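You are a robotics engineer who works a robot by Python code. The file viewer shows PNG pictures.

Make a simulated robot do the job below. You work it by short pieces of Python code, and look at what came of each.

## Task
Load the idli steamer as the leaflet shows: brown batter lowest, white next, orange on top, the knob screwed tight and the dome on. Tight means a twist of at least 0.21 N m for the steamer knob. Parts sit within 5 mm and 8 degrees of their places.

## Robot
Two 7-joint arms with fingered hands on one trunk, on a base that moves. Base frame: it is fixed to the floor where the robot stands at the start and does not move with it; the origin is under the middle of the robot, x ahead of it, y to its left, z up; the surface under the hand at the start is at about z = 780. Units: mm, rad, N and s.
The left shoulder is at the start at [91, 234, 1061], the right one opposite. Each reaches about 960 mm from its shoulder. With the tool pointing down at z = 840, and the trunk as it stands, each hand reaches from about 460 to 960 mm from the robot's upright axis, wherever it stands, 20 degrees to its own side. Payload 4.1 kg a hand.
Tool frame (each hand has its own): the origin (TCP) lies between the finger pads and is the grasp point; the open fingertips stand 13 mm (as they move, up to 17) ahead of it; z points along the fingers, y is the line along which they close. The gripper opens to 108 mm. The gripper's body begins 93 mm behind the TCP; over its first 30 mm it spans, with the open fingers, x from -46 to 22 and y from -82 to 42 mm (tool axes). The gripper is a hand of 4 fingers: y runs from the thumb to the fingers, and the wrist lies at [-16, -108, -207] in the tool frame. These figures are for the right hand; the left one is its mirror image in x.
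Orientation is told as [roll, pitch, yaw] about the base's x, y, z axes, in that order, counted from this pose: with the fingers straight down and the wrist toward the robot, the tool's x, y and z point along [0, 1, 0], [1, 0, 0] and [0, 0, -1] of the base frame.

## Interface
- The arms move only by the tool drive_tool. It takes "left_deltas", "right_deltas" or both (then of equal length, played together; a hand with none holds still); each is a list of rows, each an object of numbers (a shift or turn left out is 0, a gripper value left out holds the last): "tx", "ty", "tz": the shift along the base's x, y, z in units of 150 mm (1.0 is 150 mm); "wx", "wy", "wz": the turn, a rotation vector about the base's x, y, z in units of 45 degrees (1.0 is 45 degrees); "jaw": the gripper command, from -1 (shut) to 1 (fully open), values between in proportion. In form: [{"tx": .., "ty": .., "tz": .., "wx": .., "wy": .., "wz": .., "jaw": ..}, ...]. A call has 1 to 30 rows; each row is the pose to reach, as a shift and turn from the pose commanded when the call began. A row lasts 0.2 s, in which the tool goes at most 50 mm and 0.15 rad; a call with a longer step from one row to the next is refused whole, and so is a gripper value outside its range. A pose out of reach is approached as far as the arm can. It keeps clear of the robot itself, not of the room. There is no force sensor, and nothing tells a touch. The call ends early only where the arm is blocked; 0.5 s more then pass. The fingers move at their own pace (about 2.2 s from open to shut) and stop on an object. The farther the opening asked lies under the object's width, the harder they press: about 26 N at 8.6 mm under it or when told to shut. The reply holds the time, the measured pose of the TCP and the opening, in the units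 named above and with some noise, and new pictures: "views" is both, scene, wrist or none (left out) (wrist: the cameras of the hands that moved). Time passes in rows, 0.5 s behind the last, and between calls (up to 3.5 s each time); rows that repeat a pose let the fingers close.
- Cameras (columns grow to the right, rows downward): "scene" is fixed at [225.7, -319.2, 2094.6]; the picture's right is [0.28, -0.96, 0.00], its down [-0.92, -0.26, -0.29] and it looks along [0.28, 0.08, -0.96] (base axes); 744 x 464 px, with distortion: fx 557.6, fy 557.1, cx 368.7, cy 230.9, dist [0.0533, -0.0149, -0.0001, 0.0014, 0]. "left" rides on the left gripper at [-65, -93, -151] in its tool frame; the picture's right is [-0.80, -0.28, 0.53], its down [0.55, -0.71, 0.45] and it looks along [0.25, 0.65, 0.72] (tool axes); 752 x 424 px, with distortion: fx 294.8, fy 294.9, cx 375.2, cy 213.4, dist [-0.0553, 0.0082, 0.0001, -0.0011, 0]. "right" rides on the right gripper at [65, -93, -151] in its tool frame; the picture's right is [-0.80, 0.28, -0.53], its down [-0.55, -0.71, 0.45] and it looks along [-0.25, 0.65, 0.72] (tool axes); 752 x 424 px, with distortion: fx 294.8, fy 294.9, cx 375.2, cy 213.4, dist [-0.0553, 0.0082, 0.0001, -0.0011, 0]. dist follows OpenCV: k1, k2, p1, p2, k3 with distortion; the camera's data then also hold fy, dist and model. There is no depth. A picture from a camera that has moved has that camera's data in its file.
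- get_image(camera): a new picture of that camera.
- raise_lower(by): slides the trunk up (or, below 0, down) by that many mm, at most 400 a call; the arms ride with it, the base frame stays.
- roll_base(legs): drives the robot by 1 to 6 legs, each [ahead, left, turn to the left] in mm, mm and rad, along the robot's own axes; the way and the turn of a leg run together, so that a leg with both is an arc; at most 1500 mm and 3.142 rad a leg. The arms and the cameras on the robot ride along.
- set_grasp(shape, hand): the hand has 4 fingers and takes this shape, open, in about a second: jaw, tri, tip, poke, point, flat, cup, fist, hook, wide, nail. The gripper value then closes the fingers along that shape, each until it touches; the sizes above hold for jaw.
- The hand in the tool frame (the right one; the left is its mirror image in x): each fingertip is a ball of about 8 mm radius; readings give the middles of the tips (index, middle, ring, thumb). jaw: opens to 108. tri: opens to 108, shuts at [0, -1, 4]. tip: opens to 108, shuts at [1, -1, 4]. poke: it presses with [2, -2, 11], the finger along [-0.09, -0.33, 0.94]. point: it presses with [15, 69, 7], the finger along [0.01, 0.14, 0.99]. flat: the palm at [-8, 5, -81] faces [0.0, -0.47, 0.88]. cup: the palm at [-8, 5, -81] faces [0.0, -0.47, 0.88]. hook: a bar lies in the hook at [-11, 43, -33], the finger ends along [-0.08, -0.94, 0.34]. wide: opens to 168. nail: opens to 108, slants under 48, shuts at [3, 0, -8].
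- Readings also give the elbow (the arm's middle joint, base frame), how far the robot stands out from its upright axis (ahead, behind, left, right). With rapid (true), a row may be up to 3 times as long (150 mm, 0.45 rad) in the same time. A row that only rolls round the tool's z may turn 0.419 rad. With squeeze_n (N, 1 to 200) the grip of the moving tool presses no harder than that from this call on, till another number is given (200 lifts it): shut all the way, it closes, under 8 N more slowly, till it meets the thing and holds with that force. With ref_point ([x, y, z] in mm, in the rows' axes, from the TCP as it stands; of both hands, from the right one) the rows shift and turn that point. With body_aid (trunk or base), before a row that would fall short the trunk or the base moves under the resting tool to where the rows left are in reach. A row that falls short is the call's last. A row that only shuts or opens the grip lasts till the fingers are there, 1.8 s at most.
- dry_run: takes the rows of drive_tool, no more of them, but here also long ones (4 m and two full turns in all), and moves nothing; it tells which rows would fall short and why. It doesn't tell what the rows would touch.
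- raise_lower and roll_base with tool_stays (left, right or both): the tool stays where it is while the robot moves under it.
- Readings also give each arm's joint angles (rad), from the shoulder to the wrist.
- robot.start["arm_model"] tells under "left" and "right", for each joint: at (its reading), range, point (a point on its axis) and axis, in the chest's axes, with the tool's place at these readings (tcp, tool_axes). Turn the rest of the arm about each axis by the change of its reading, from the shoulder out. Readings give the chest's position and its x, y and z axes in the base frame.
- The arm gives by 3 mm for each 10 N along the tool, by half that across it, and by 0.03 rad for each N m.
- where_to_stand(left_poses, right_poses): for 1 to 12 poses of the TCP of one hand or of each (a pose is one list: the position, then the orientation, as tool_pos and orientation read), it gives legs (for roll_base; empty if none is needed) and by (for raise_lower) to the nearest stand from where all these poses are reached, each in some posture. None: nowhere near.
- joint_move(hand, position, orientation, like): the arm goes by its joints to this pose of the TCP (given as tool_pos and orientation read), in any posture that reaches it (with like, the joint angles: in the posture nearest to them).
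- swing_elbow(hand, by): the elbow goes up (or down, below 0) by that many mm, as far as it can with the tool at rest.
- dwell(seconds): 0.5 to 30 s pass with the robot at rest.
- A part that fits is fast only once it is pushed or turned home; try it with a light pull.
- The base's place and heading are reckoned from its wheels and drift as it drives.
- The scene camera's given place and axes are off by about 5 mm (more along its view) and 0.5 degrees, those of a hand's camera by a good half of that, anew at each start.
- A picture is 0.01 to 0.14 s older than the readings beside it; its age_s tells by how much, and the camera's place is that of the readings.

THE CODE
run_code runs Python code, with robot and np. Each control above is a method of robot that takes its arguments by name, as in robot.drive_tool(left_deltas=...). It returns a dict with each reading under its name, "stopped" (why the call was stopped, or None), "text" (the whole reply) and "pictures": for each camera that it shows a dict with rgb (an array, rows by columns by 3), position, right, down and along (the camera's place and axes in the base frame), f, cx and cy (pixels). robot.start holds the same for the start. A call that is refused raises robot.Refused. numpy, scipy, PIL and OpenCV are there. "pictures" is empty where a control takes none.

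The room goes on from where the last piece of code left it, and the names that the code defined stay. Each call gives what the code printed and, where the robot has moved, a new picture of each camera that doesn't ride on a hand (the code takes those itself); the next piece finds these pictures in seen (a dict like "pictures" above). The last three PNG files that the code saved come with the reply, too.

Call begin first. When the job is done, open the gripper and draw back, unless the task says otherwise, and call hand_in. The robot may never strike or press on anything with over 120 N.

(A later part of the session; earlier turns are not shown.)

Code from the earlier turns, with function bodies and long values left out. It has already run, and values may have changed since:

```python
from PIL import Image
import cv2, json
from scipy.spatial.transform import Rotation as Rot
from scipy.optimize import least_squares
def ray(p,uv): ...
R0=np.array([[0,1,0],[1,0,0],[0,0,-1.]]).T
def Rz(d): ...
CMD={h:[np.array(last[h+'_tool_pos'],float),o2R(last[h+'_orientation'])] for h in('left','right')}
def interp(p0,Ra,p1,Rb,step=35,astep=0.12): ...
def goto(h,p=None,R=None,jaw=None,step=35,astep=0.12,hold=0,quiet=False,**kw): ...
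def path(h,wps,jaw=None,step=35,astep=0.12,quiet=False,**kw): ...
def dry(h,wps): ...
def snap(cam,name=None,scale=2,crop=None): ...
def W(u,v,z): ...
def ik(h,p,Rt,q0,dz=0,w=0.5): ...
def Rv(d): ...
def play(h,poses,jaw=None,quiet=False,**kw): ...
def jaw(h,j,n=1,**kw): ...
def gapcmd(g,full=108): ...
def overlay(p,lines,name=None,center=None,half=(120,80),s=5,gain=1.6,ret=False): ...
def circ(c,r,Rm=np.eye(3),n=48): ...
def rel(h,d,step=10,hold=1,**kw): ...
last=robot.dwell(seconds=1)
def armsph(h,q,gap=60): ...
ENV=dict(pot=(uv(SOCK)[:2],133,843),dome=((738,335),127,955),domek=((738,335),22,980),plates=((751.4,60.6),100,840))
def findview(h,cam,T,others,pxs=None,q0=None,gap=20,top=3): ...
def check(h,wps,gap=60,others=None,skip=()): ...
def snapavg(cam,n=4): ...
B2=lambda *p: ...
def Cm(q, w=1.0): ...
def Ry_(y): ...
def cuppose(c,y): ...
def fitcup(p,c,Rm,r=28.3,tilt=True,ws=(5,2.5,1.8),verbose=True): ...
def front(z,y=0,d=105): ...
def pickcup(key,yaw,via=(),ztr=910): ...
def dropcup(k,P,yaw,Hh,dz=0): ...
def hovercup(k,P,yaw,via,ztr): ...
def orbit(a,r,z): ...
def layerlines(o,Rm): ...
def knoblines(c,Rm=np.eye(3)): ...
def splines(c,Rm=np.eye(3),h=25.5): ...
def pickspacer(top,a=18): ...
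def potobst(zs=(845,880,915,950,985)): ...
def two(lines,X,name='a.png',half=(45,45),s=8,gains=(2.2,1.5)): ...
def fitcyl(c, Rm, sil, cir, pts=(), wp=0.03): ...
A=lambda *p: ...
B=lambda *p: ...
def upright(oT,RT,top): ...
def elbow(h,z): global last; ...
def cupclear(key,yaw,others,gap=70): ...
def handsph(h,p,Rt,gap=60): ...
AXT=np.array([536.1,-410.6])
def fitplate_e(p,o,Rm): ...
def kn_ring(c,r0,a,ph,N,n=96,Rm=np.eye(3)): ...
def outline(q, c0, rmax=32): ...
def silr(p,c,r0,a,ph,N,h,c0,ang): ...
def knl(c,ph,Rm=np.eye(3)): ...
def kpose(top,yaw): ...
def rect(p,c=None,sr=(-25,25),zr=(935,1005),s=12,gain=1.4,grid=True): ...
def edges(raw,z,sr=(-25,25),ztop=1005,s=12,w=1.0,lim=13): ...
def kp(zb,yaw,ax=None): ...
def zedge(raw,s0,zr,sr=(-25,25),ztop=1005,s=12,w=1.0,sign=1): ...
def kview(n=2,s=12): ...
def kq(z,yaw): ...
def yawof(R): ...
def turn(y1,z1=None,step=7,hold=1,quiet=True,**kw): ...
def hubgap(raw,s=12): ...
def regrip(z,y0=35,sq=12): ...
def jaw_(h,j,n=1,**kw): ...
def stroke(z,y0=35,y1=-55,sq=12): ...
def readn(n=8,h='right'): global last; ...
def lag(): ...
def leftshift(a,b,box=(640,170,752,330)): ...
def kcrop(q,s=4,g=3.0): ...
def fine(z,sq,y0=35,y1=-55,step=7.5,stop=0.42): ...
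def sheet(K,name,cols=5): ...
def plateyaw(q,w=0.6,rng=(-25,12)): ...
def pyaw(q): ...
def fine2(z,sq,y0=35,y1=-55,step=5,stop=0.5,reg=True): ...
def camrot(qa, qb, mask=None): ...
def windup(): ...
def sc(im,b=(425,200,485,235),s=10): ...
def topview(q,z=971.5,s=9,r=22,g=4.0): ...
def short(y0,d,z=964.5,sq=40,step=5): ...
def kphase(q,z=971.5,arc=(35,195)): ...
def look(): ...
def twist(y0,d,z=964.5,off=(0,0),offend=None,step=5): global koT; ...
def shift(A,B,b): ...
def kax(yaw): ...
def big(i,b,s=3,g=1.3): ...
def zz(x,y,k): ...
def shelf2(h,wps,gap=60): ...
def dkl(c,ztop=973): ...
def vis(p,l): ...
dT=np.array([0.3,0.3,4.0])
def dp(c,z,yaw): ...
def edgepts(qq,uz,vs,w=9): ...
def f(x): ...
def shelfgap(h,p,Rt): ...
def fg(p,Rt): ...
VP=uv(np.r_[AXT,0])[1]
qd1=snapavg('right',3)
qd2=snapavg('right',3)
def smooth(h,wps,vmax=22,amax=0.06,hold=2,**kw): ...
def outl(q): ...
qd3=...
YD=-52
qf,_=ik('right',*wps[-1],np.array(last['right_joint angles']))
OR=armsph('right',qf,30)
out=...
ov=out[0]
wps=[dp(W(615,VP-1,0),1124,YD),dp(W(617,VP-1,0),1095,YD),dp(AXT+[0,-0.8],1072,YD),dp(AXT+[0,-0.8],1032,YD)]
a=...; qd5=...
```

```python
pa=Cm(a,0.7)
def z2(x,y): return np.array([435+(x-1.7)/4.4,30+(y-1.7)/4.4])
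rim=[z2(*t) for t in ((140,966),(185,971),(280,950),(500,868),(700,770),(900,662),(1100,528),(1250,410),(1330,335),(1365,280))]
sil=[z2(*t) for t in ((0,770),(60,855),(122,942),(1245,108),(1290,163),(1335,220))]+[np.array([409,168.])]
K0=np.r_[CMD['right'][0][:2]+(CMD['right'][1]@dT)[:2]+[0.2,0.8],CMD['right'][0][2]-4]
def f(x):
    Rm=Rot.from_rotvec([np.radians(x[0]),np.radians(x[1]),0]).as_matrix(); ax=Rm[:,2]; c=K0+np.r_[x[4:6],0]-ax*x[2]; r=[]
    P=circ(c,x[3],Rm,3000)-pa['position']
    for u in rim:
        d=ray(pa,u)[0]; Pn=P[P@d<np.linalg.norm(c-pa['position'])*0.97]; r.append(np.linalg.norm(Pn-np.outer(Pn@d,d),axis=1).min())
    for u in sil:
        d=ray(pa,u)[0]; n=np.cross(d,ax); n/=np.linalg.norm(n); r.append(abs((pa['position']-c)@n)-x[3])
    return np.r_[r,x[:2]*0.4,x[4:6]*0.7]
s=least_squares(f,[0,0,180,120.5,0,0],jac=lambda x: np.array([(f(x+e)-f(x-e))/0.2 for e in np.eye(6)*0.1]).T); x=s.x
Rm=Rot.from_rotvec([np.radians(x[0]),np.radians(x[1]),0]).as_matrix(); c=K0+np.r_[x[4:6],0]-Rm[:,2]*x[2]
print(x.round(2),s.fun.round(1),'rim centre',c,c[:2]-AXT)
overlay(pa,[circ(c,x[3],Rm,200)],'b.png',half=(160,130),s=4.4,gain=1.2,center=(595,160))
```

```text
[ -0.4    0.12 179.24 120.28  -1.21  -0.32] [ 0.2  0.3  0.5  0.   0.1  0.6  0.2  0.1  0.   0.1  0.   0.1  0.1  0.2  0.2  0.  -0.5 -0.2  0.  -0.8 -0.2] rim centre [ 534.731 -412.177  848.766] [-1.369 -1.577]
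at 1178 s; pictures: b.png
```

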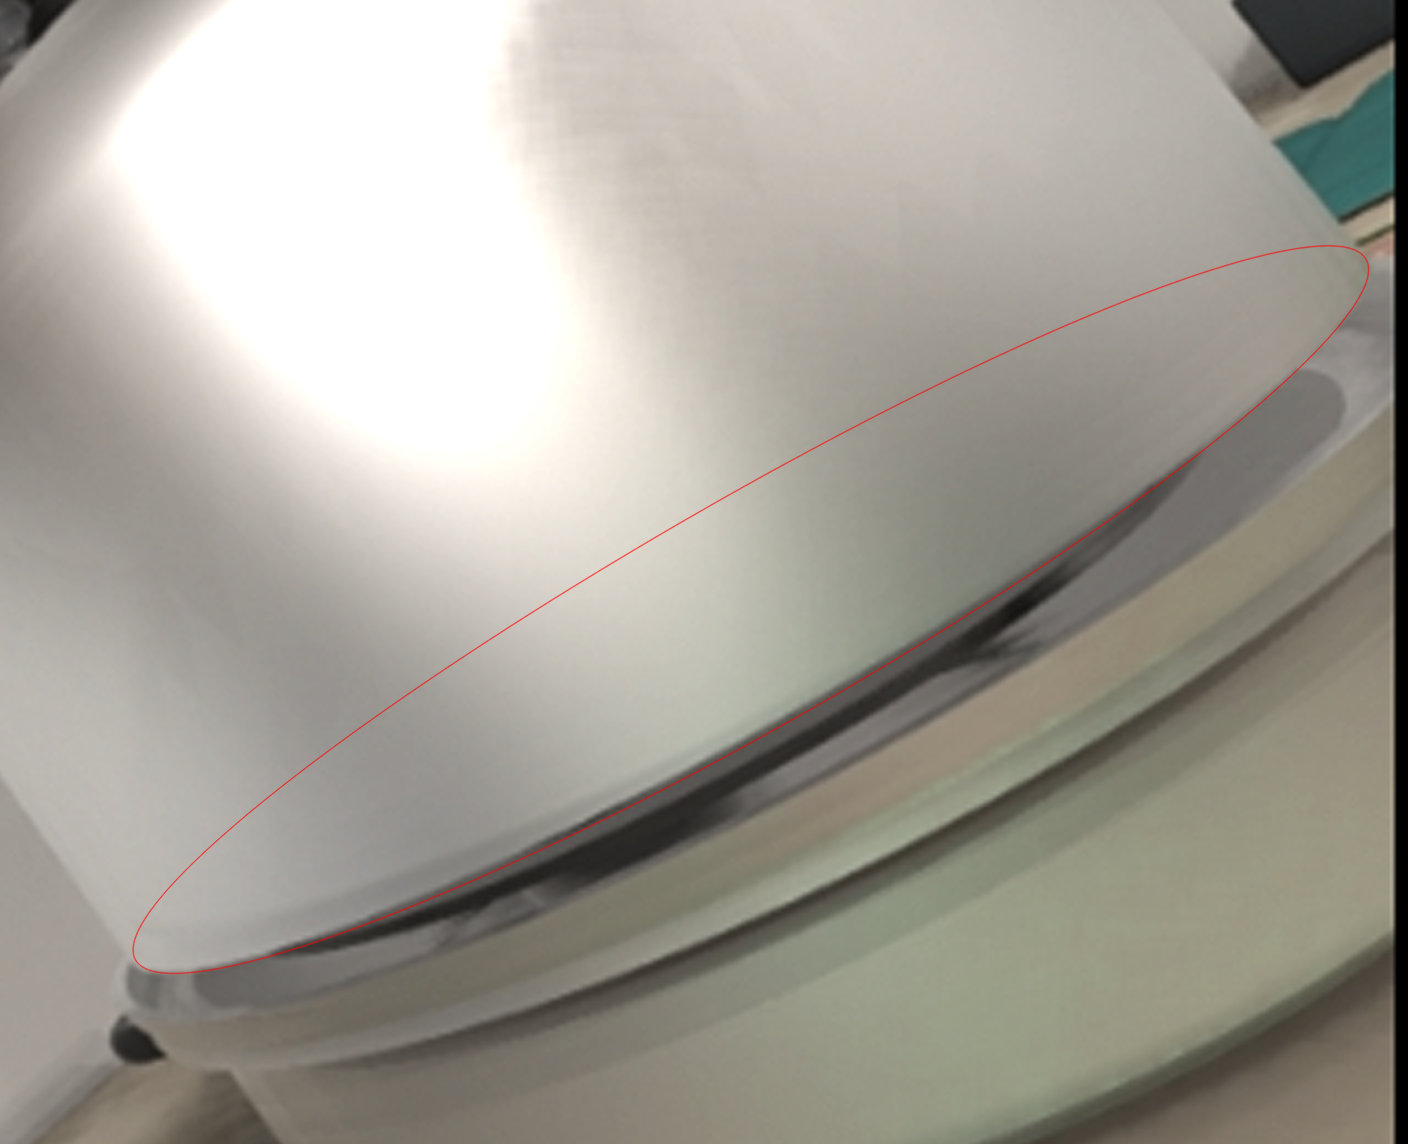

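```python
def domez(q):
    p=Cm(q,1); im,raw,rt=rect(p,sr=(-150,150),zr=(900,1040),s=3,grid=False); G=raw.astype(float).mean(2); o=[]
    for s0 in (-95,-80):
        col=G[:,int((s0+150-2)*3):int((s0+150+2)*3)].mean(1); g=np.gradient(cv2.GaussianBlur(col[None],(0,0),2)[0]); z=1040-np.arange(len(col))/3; m=(z>975)&(z<1025); o.append(round(float(z[m][np.argmax(g[m])]),1))
    return o,im
print(domez(a)[0]); ims=[domez(a)[1][:,:450]]
rel('right',[0.8,0.8,-3],step=2,hold=1,quiet=True)
for dz in (-7,-3,-2,-2,-2):
    rel('right',[0,0,dz],step=2,hold=1,quiet=True); b=snap('left'); o,im=domez(b); k=snap('right')
    print('cmd z',CMD['right'][0][2],'read',last['right_tool_pos'][2],'dome',o,outl(k))
ims.append(im[:,:450]); Image.fromarray(np.hstack(ims)).save('a.png')
overlay(Cm(b,0.7),[circ(np.r_[AXT,841.5],129.5,n=120),circ(np.r_[AXT,841.5],120.3,n=120)],'b.png',half=(160,130),s=4.4,gain=1.2,center=(595,160))
```

```text
[1020.3, 1003.7]
cmd z 1022.0 read 1022.9 dome [1013.0, 1004.7] [131, 126, 156, 162, 165]
cmd z 1019.0 read 1022.4 dome [1012.7, 1004.0] [131, 126, 132, 162, 165]
cmd z 1017.0 read 1022.4 dome [1012.0, 1012.7] [130, 126, 131, 161, 164]
cmd z 1015.0 read 1020.1 dome [1011.3, 1012.0] [130, 125, 131, 161, 164]
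cmd z 1013.0 read 1019.9 dome [1011.0, 1012.0] [130, 125, 131, 161, 164]
at 1184 s; pictures: scene, a.png, b.png
```

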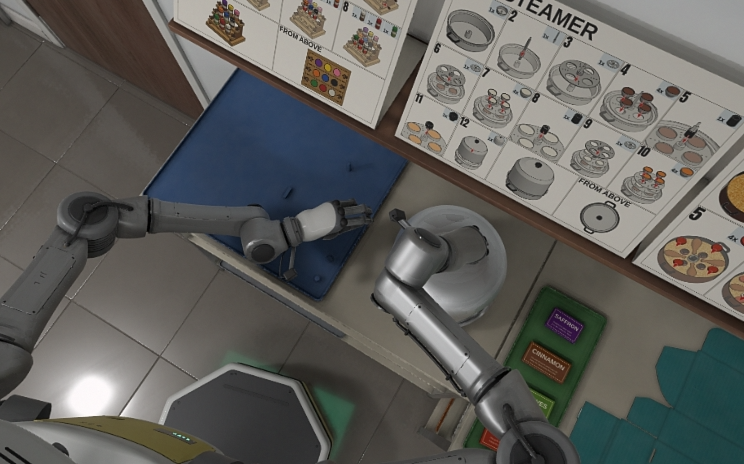

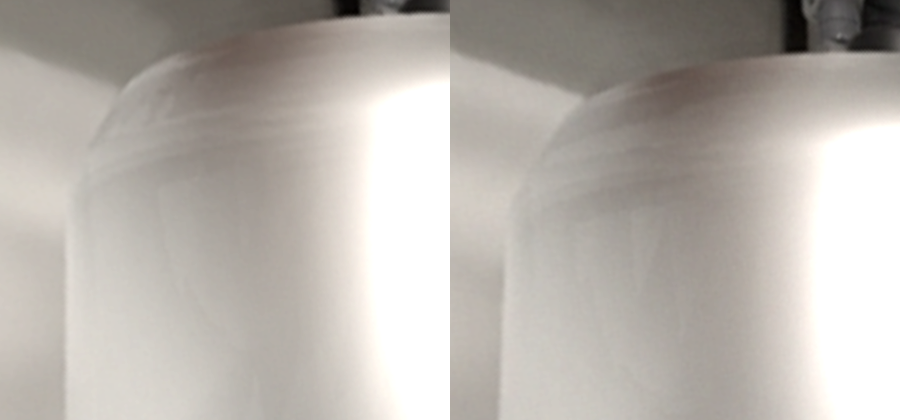

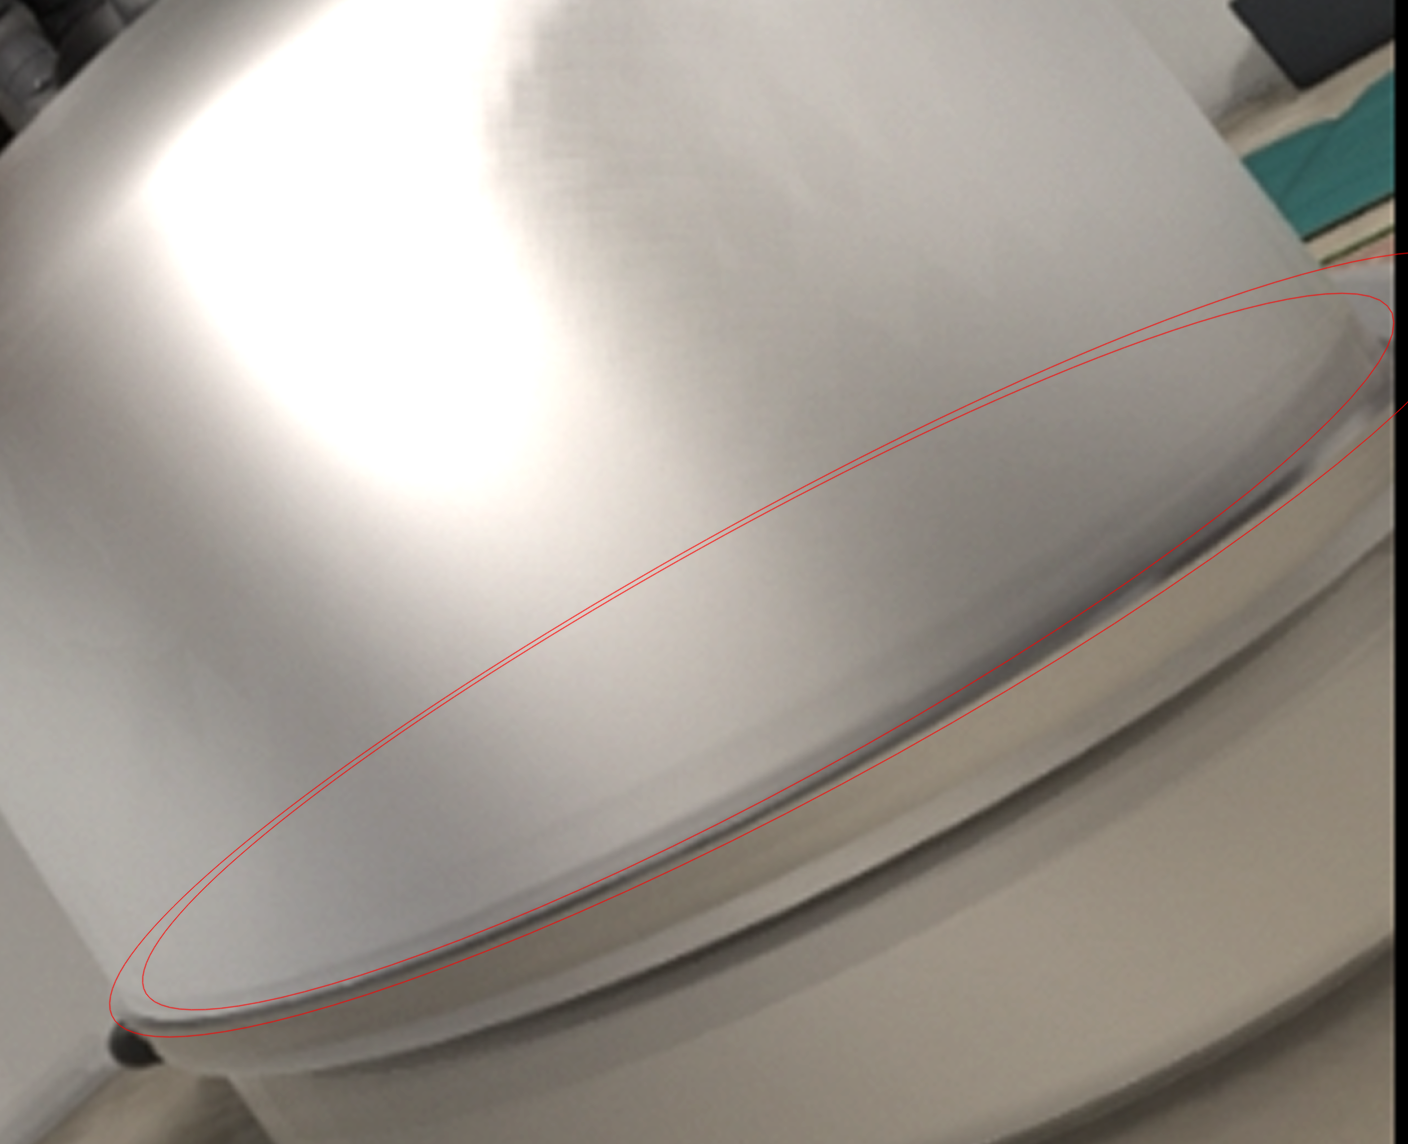

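```python
S2=seen['scene']['rgb'].copy()
goto('right',CMD['right'][0]*[1,1,0]+[0,0,1030],step=4,hold=3)
a2=snapavg('left',3); k=snapavg('right',2); print(outl(k),last['right_finger_gap'])
c2=c+[0.8,0.8,-2]
overlay(Cm(a2,0.7),[circ(np.r_[AXT,841.5],129.5,n=120),circ(c2,120.3,n=120)],'b.png',half=(160,130),s=4.4,gain=1.2,center=(595,160))
Image.fromarray(np.hstack([kcrop(k_,6,2.2) for k_ in (qd1,qd5,k)])).save('a.png')
Image.fromarray(np.clip(np.vstack([qd5['rgb'],k['rgb']])*1.4,0,255).astype('u1')).save('c.png')
```

```text
right t=1186 pos [ 536.7 -408.2 1029.3] err [ 0.221  2.348 -0.7  ] rot err deg [ 0.01   0.08  -0.025] gap 25.8 stopped None
[132, 127, 133, 162, 165] 25.8
at 1186 s; pictures: scene, b.png, a.png, c.png
```

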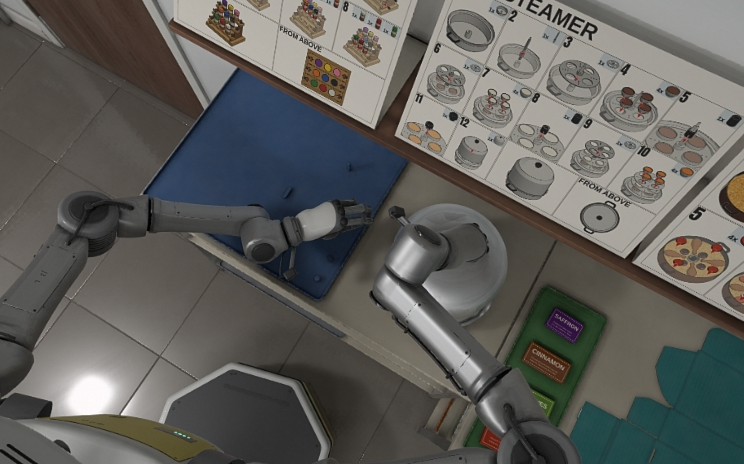

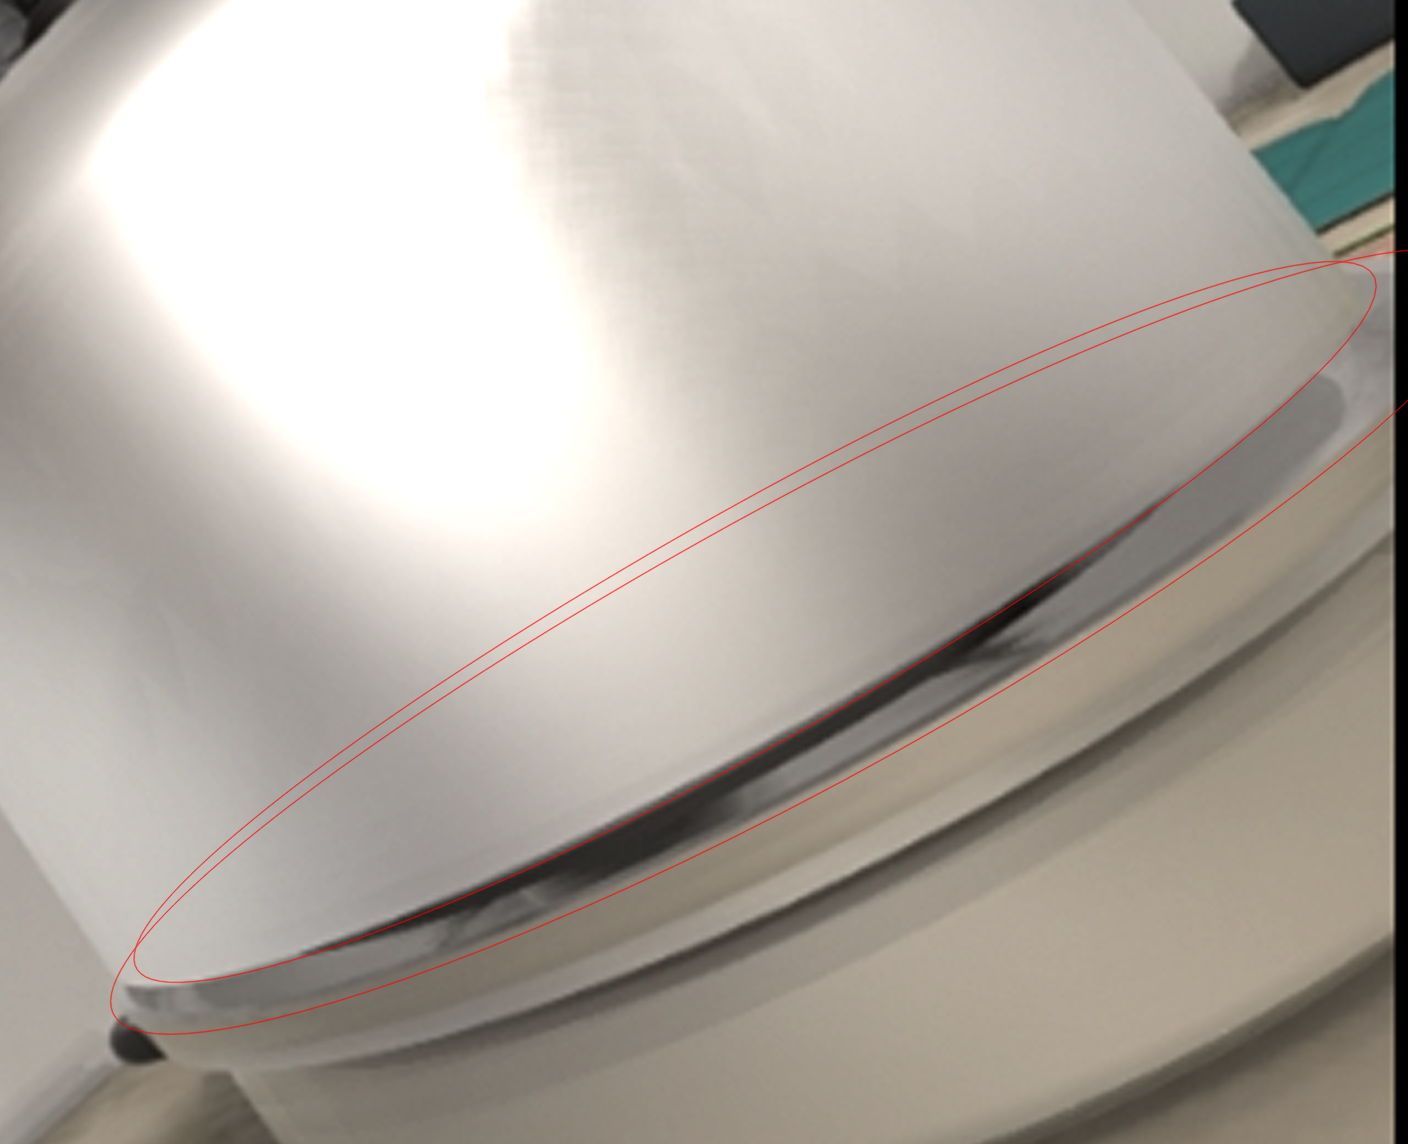

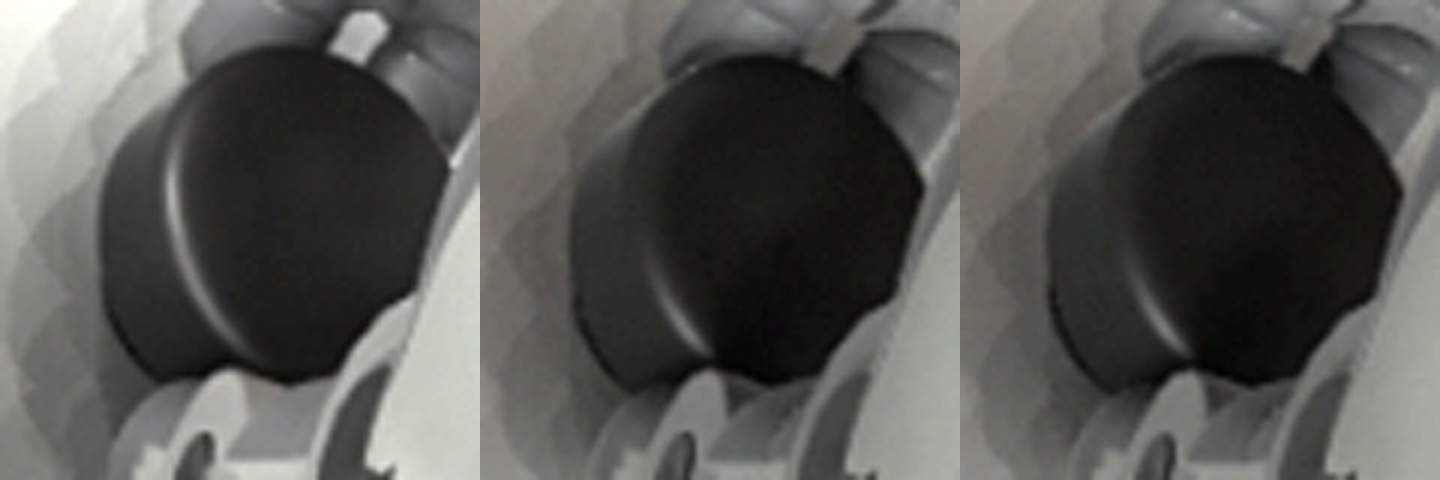

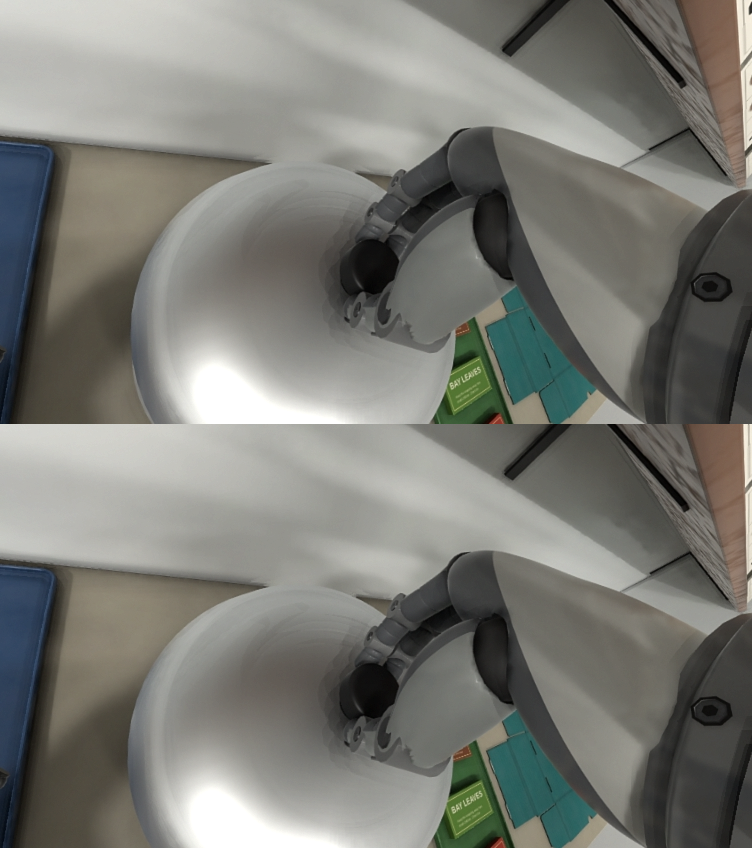

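```python
ENV['dome']=((620.6,VP),128,1015); ENV['domek']=((620.6,VP),60,1300)
OR=armsph('right',last['right_joint angles'],30); LV1=(CMD['left'][0].copy(),CMD['left'][1].copy())
for cam in (W(290,-230,900),W(300,-290,910)):
    out=findview('left',cam,np.r_[AXT,860],OR,pxs=[(560,200),(560,260),(540,150),(560,120)],top=4)
    for o_ in out[:2]:
        wl=[(W(500,-20,930),LV1[1]),(o_[5]+W(-20,40,20)-W(0,0,0),o_[6]),(o_[5],o_[6])]; print('   ',end=''); check('left',wl,20)
    if cam[0]<230: outA=out
    else: outB=out
print(W(290,-230,900),W(300,-290,910))
```

```text
gap 51 margin 0.15 turn 50 (540, 150) [ 452.649 -135.902  880.871] [ 10.148 -49.238 -13.071] [ 0.563 -0.251 -1.5    1.366 -0.996 -1.609  1.427]
gap 50 margin 0.16 turn 51 (560, 200) [ 454.783 -141.494  873.768] [-18.805 -52.426   9.999] [ 0.474 -0.242 -1.467  1.304 -1.161 -1.519  1.781]
gap 46 margin 0.15 turn 58 (560, 260) [ 458.754 -150.23   871.123] [-48.405 -48.534  32.951] [ 0.438 -0.254 -1.452  1.199 -1.291 -1.487  2.193]
gap 60 margin 0.13 turn 55 (560, 120) [ 443.238 -122.33   875.498] [ 10.315 -47.302  -8.274] [ 0.519 -0.272 -1.482  1.358 -1.014 -1.674  1.403]
   env gap 35 box1, other arm 183 | every row is in reach
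   env gap 35 box1, other arm 195 | every row is in reach
[ 224.205 -294.503  900.   ] [ 219.075 -355.114  910.   ]
at 1186 s; pictures: scene
```

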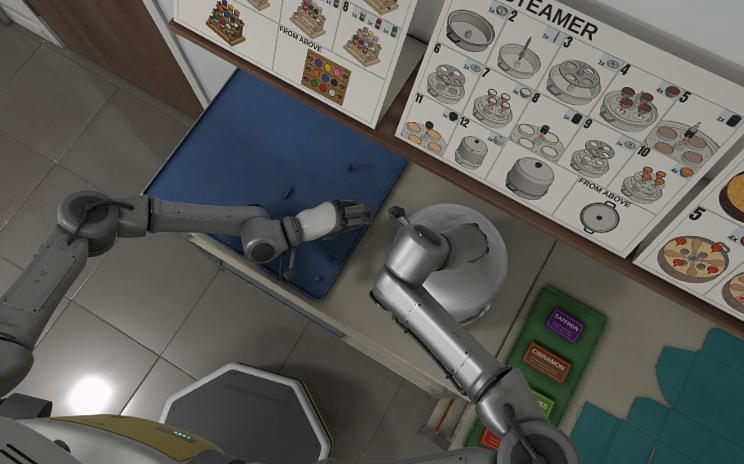

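```python
out=findview('left',W(290,-230,900),np.r_[AXT,860],OR,pxs=[(560,200),(540,150)],top=1); o_=out[0]
wl=[(W(500,-20,930),LV1[1]),(o_[5]+W(-20,40,20)-W(0,0,0),o_[6]),(o_[5],o_[6])]
g=check('left',wl,20)
if min(g)>15 and 'every row' in dry('left',wl):
    path('left',wl+[wl[-1]]*2,step=40,astep=0.14); LV2=(o_[5],o_[6])
    a3=snapavg('left',3); k=snap('right'); print(outl(k))
    overlay(Cm(a3,0.7),[circ(np.r_[AXT,841.5],129.5,n=120),circ(c2,120.3,n=120)],'b.png',half=(180,150),s=3.8,gain=1.2,center=(570,150))
    ims=[rect(Cm(q_,0.7),sr=(-160,160),zr=(780,900),s=4.4,gain=1.2,grid=False)[0] for q_ in (a2,a3)]
    for im in ims:
        for s_ in range(-150,151,10): cv2.line(im,(int((s_+160)*4.4),0),(int((s_+160)*4.4),14 if s_%50 else 30),(255,0,0),1)
    Image.fromarray(np.vstack(ims)).save('a.png'); print([Cm(q_,0.7)['position'] for q_ in (a2,a3)])
```

```text
gap 51 margin 0.15 turn 50 (540, 150) [ 452.649 -135.902  880.871] [ 10.148 -49.238 -13.071] [ 0.563 -0.251 -1.5    1.366 -0.996 -1.609  1.427]
env gap 35 box1, other arm 183 | every row is in reach
left t=1190 pos [ 403.9 -244.1  881.3] err [-1.156 -0.605  0.429] rot err deg [ 0.1    0.116 -0.14 ] gap 15.5 stopped None
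[133, 145, 154, 164, 166]
[array([435.922, -99.916, 903.158]), array([ 221.452, -295.582,  897.487])]
at 1190 s; pictures: scene, b.png, a.png
```

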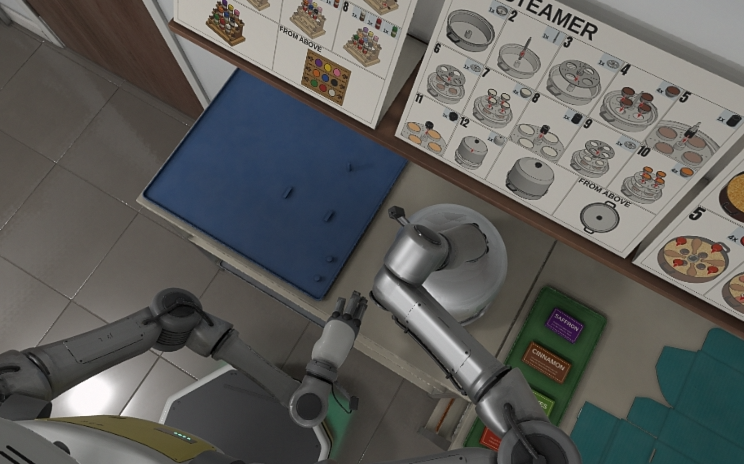

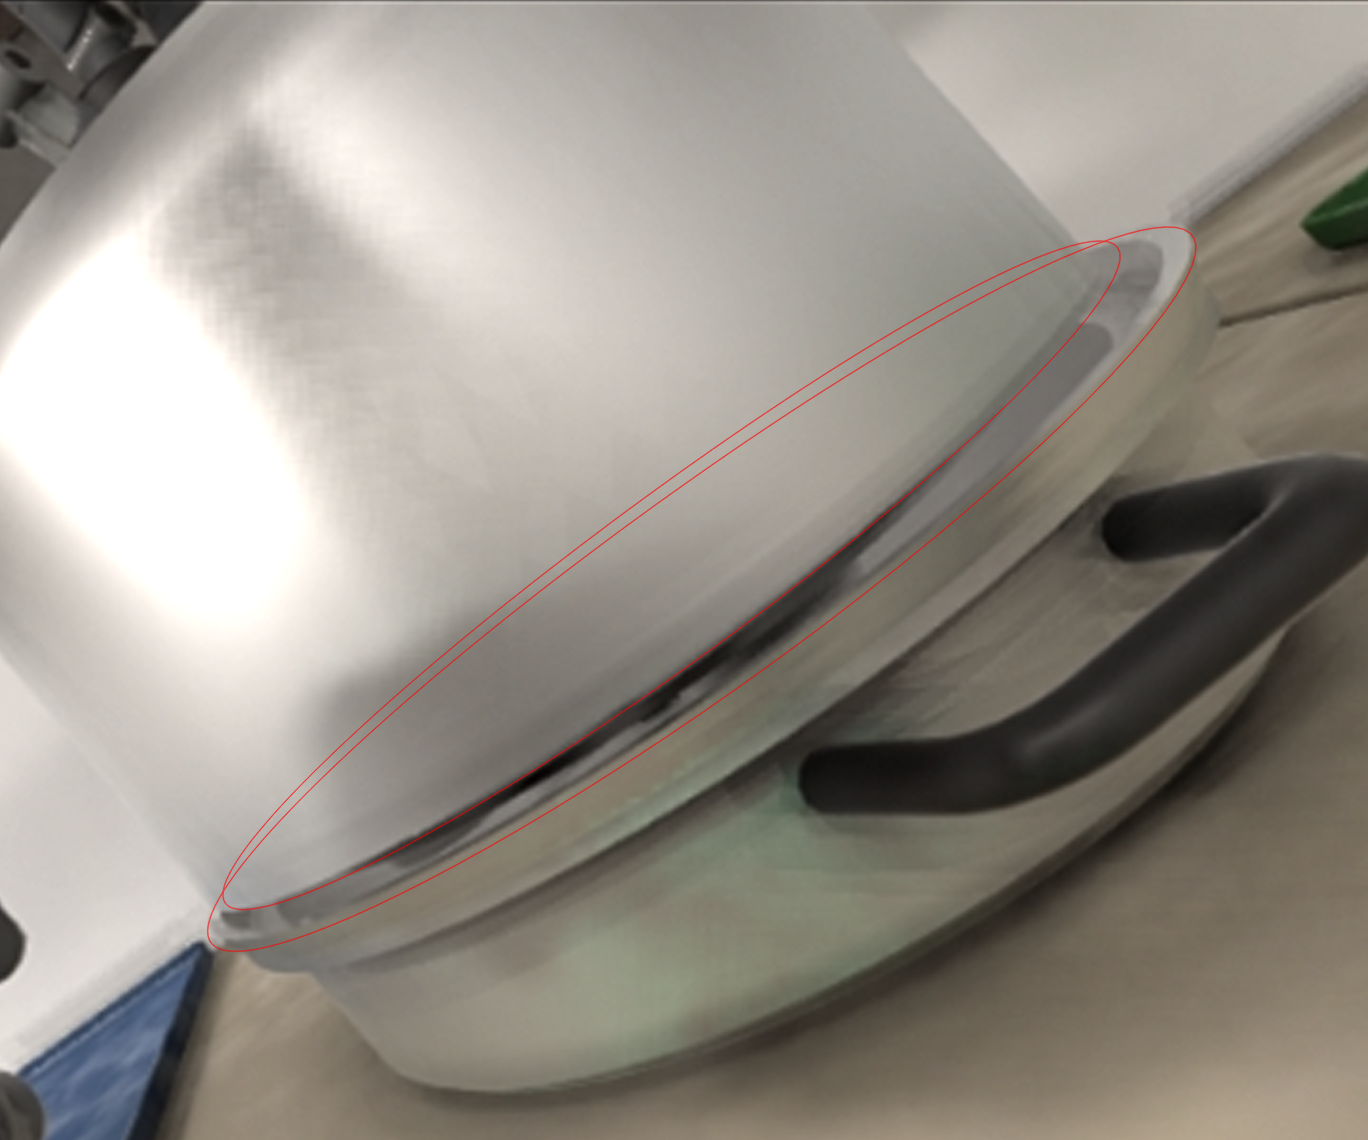

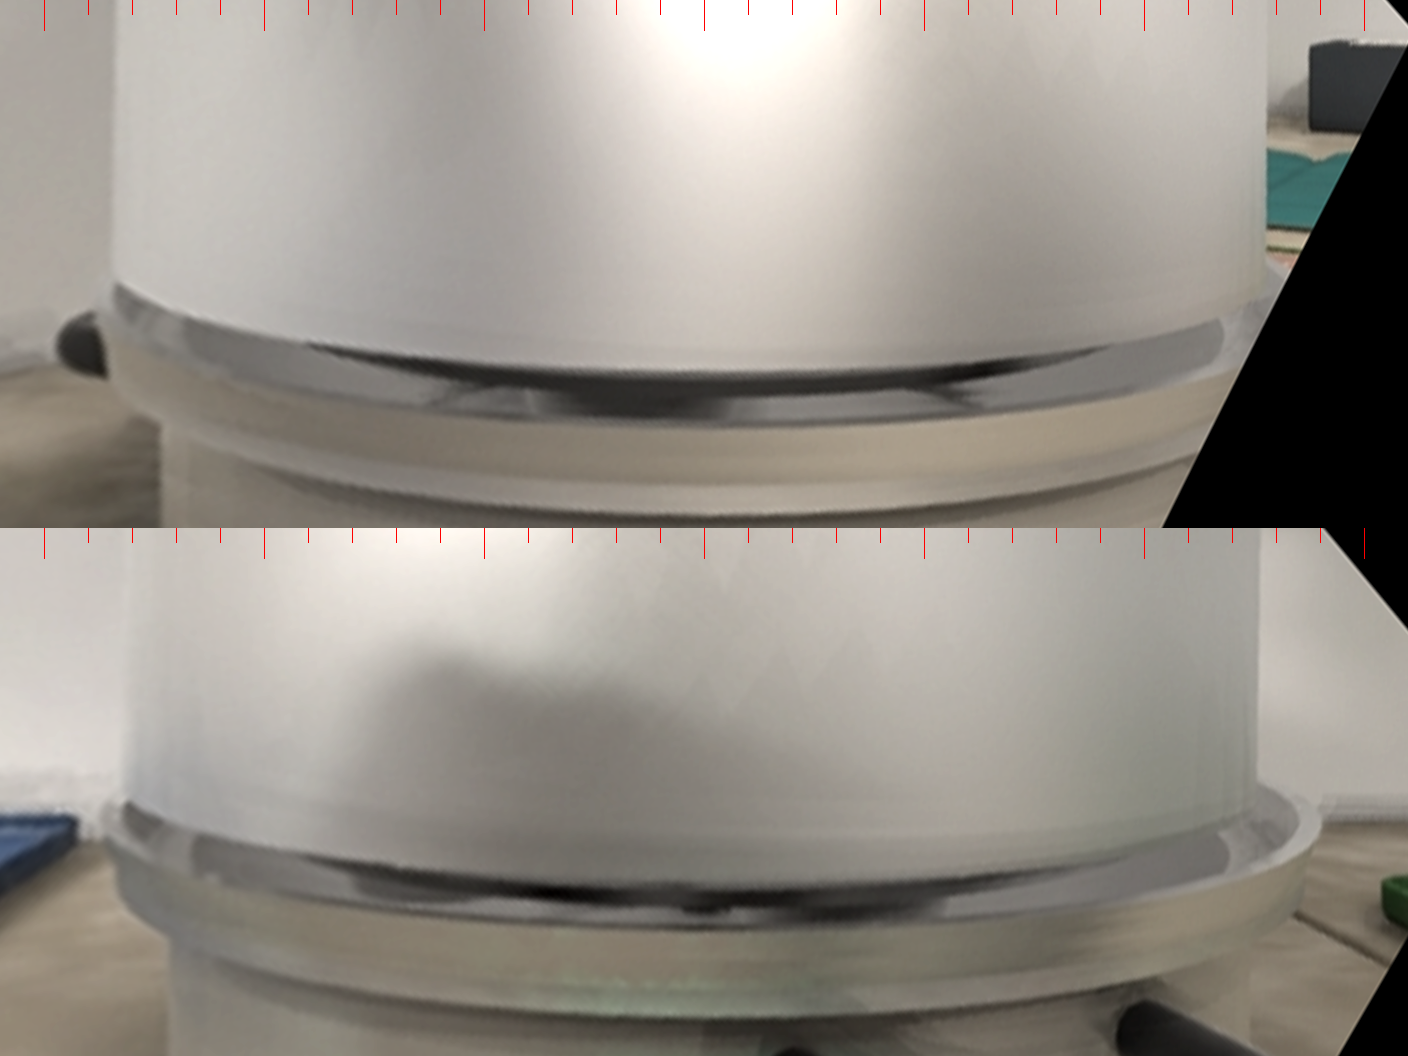

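```python
def lat(q,show=False):
    im,raw,rt=rect(Cm(q,0.7),sr=(-160,160),zr=(780,900),s=4.4,gain=1.2,grid=False); G=raw.astype(float); s_=-160+np.arange(G.shape[1])/4.4; o=[]
    for z,rngs in ((865,((-140,-122),(120,138))),(832,((-143,-133),(134,146)))):
        rw=G[int((900-z-3)*4.4):int((900-z+3)*4.4)].mean(0); g=np.linalg.norm(np.gradient(cv2.GaussianBlur(rw[None],(0,0),2.5)[0],axis=0),axis=1)
        e=[s_[(s_>a_)&(s_<b_)][np.argmax(g[(s_>a_)&(s_<b_)])] for a_,b_ in rngs]; o.append((round(np.mean(e),1),round((e[1]-e[0])/2,1)))
    for t in range(-150,151,10): cv2.line(im,(int((t+160)*4.4),0),(int((t+160)*4.4),14 if t%50 else 30),(255,0,0),1)
    return o,im
print(lat(a3)[0])
rel('right',[-3.1,-3.8,0],step=1.5,hold=3)
a4=snapavg('left',3); o,im=lat(a4); print(o); ims=[im[150:]]
rel('right',[0,0,-4],step=1.5,hold=2)
a4=snapavg('left',3); o,im=lat(a4); print(o); ims.append(im[150:])
Image.fromarray(np.vstack(ims)).save('a.png')
```

```text
[(np.float64(-2.7), np.float64(128.6)), (np.float64(-1.0), np.float64(141.2))]
right t=1192 pos [ 533.1 -413.1 1030.5] err [-0.279  1.248  0.5  ] rot err deg [-0.01  -0.08  -0.025] gap 25.8 stopped None
[(np.float64(2.2), np.float64(129.2)), (np.float64(-1.2), np.float64(141.2))]
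right t=1193 pos [ 533.4 -413.7 1024.6] err [ 0.021  0.648 -1.4  ] rot err deg [-0.08   0.01  -0.025] gap 26.4 stopped None
[(np.float64(4.1), np.float64(129.5)), (np.float64(-1.2), np.float64(141.2))]
at 1193 s; pictures: scene, a.png
```

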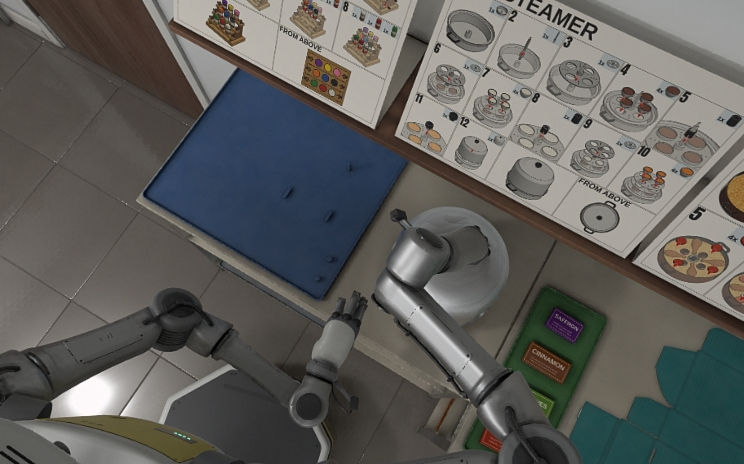

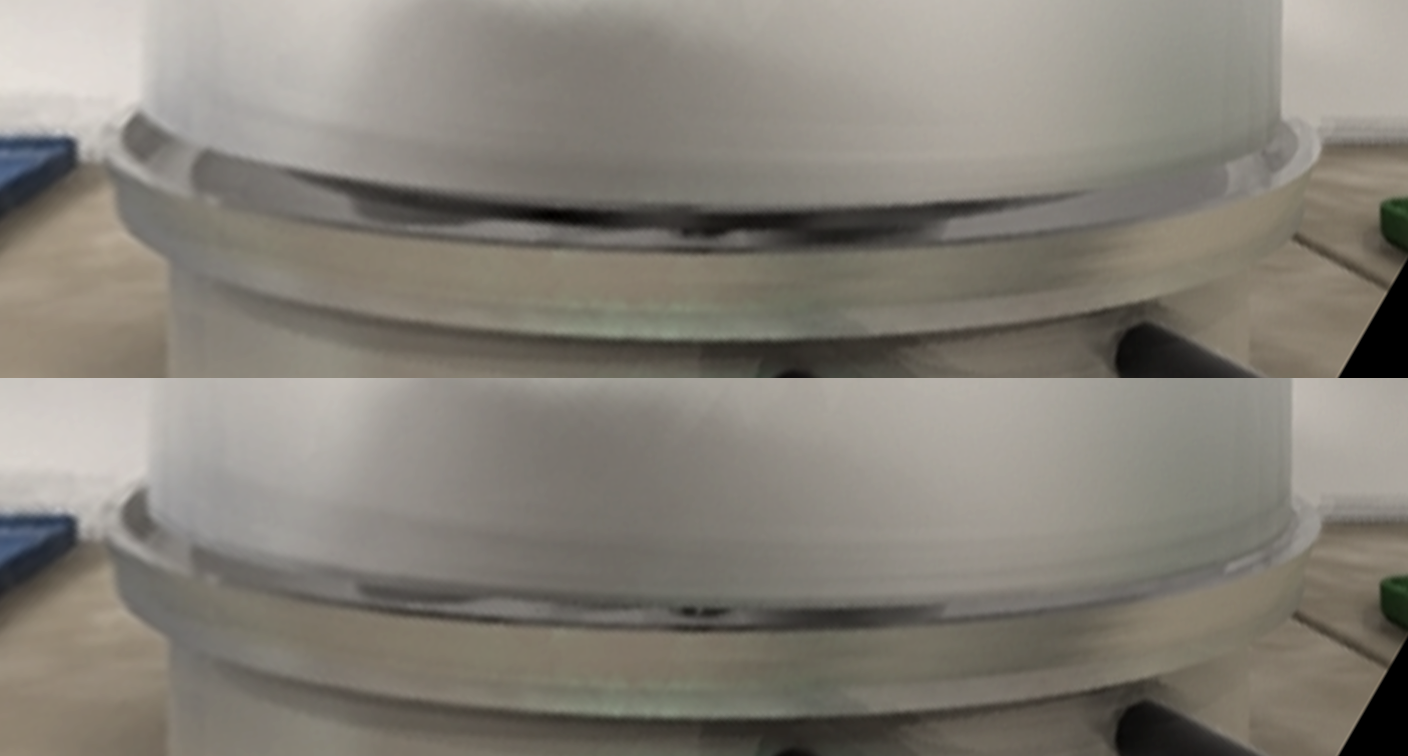

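```python
def dometop(q):
    im,raw,rt=rect(Cm(q,1),sr=(-60,0),zr=(990,1060),s=4,grid=False); G=raw.astype(float).mean(2); o=[]
    for s0 in (-55,-45):
        col=G[:,int((s0+60-2)*4):int((s0+60+2)*4)].mean(1); g=np.gradient(cv2.GaussianBlur(col[None],(0,0),2)[0]); z=1060-np.arange(len(col))/4; o.append(round(float(z[np.argmax(g)]),1))
    return o
rel('right',[0.4,1.1,0],step=1.5,hold=2,quiet=True)
b=snapavg('left',2); t0=np.mean(dometop(b)); z0=CMD['right'][0][2]; print(lat(b)[0][0],dometop(b))
for i in range(9):
    rel('right',[0,0,-1.5],step=1.5,hold=1,quiet=True); b=snapavg('left',2); t=np.mean(dometop(b)); z=CMD['right'][0][2]
    lg=last['right_tool_pos'][2]-z; print('cmd',z,'lag %.1f'%lg,'dome sank %.1f of %.1f'%(t0-t,z0-z),lat(b)[0][0])
    if lg>1.3 and (z0-z)-(t0-t)>1.0: break
Image.fromarray(lat(b)[1]).save('a.png')
```

```text
(np.float64(3.0), np.float64(129.8)) [1026.5, 1028.0]
cmd 1024.5 lag -0.3 dome sank 1.7 of 1.5 (np.float64(2.4), np.float64(129.7))
cmd 1023.0 lag -0.4 dome sank 5.5 of 3.0 (np.float64(3.4), np.float64(129.5))
cmd 1021.5 lag -0.3 dome sank 6.5 of 4.5 (np.float64(2.2), np.float64(129.7))
cmd 1020.0 lag -0.1 dome sank 9.1 of 6.0 (np.float64(2.7), np.float64(129.3))
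cmd 1018.5 lag -0.9 dome sank 12.2 of 7.5 (np.float64(1.6), np.float64(129.1))
cmd 1017.0 lag 0.5 dome sank 13.5 of 9.0 (np.float64(2.7), np.float64(128.9))
cmd 1015.5 lag 0.6 dome sank 15.5 of 10.5 (np.float64(3.1), np.float64(128.5))
cmd 1014.0 lag 1.7 dome sank 16.1 of 12.0 (np.float64(3.1), np.float64(128.5))
cmd 1012.5 lag 2.3 dome sank 16.4 of 13.5 (np.float64(3.1), np.float64(128.3))
at 1203 s; pictures: scene, a.png
```

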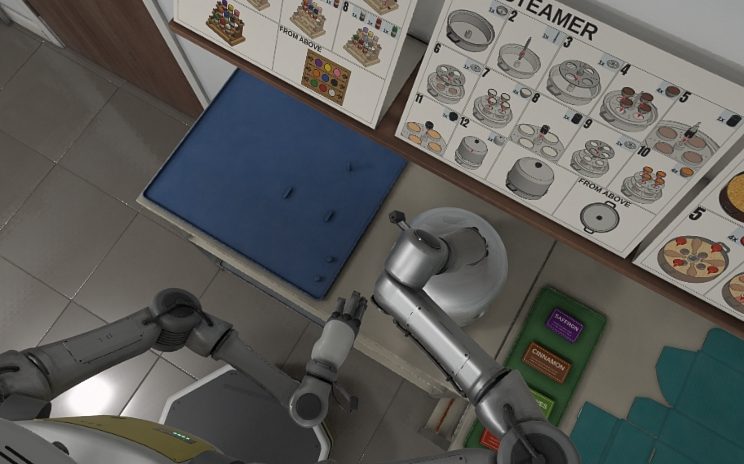

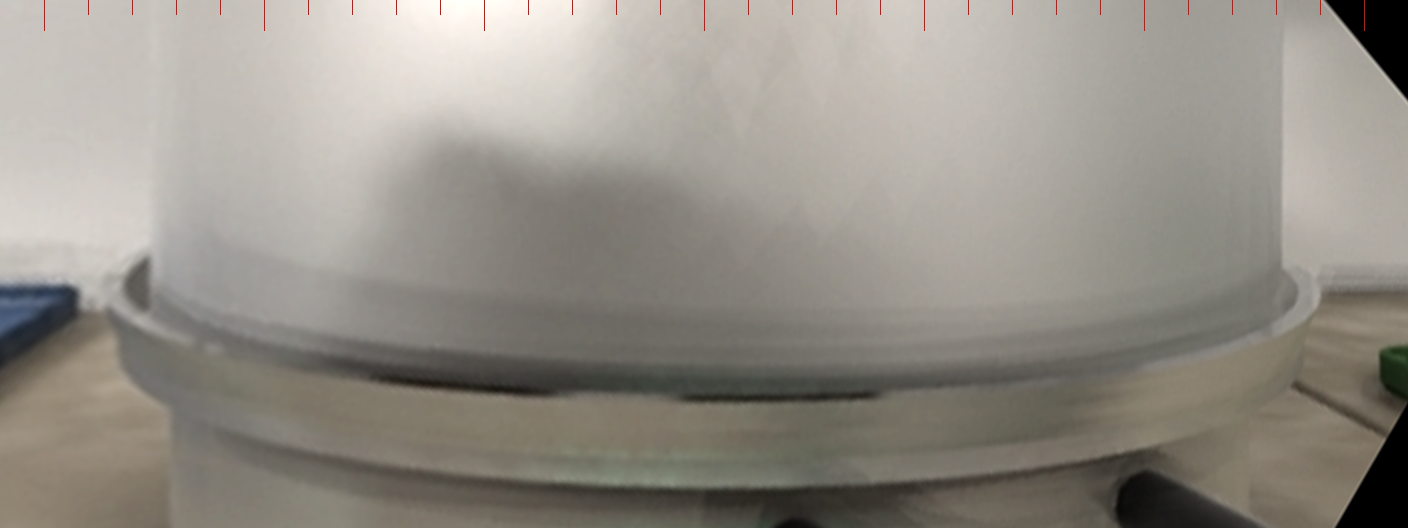

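```python
rel('right',[0,0,2.5],step=1.5,hold=1,quiet=True)
jaw('right',gapcmd(56),2)
b1=snapavg('left',2); print(dometop(b1),lat(b1)[0])
rel('right',[0,0,28],step=7,hold=1,quiet=True)
k=snapavg('right',3)
wps=[dp(W(560,VP-10,0),1060,-35),dp(W(450,-420,0),1060,-25)]
if shelf2('right',wps): path('right',wps,step=25)
b2=snapavg('left',3); print(dometop(b2),lat(b2)[0])
overlay(Cm(k,0.6),dkl(AXT,1022),'c.png',half=(55,55),s=5,gain=2.2)
im=rect(Cm(b2,0.7),sr=(-160,160),zr=(770,1050),s=3.5,gain=1.2,grid=False)[0]; Image.fromarray(im).save('a.png')
Image.fromarray(b2['rgb']).save('b.png')
```

```text
right jaw 0.04 gap 56.0 [[9.7, 35.4, 5.6], [-9.6, 35.6, 5.2], [-26.8, -6.6, -60.1], [-4.2, -37.0, 3.4]]
[1010.0, 1011.8] [(np.float64(3.4), np.float64(127.7)), (np.float64(-1.3), np.float64(141.0))]
shelf 105 55 margin 0.01 [ 0.48  2.47 -1.13  2.49  0.74 -0.4   1.65] {'elbow': array([  73., -482., 1470.]), 'fore': array([ 155., -476., 1397.]), 'foreend': array([ 288., -411., 1228.]), 'wrist': array([ 340., -416., 1267.])} every row is in reach
right t=1211 pos [ 331.7 -516.  1060.4] err [-0.219  2.281  0.4  ] rot err deg [0.121 0.26  0.019] gap 56.0 stopped None
[1010.5, 1012.2] [(np.float64(2.8), np.float64(128.5)), (np.float64(-1.1), np.float64(141.1))]
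at 1211 s; pictures: scene, c.png, a.png, b.png
```

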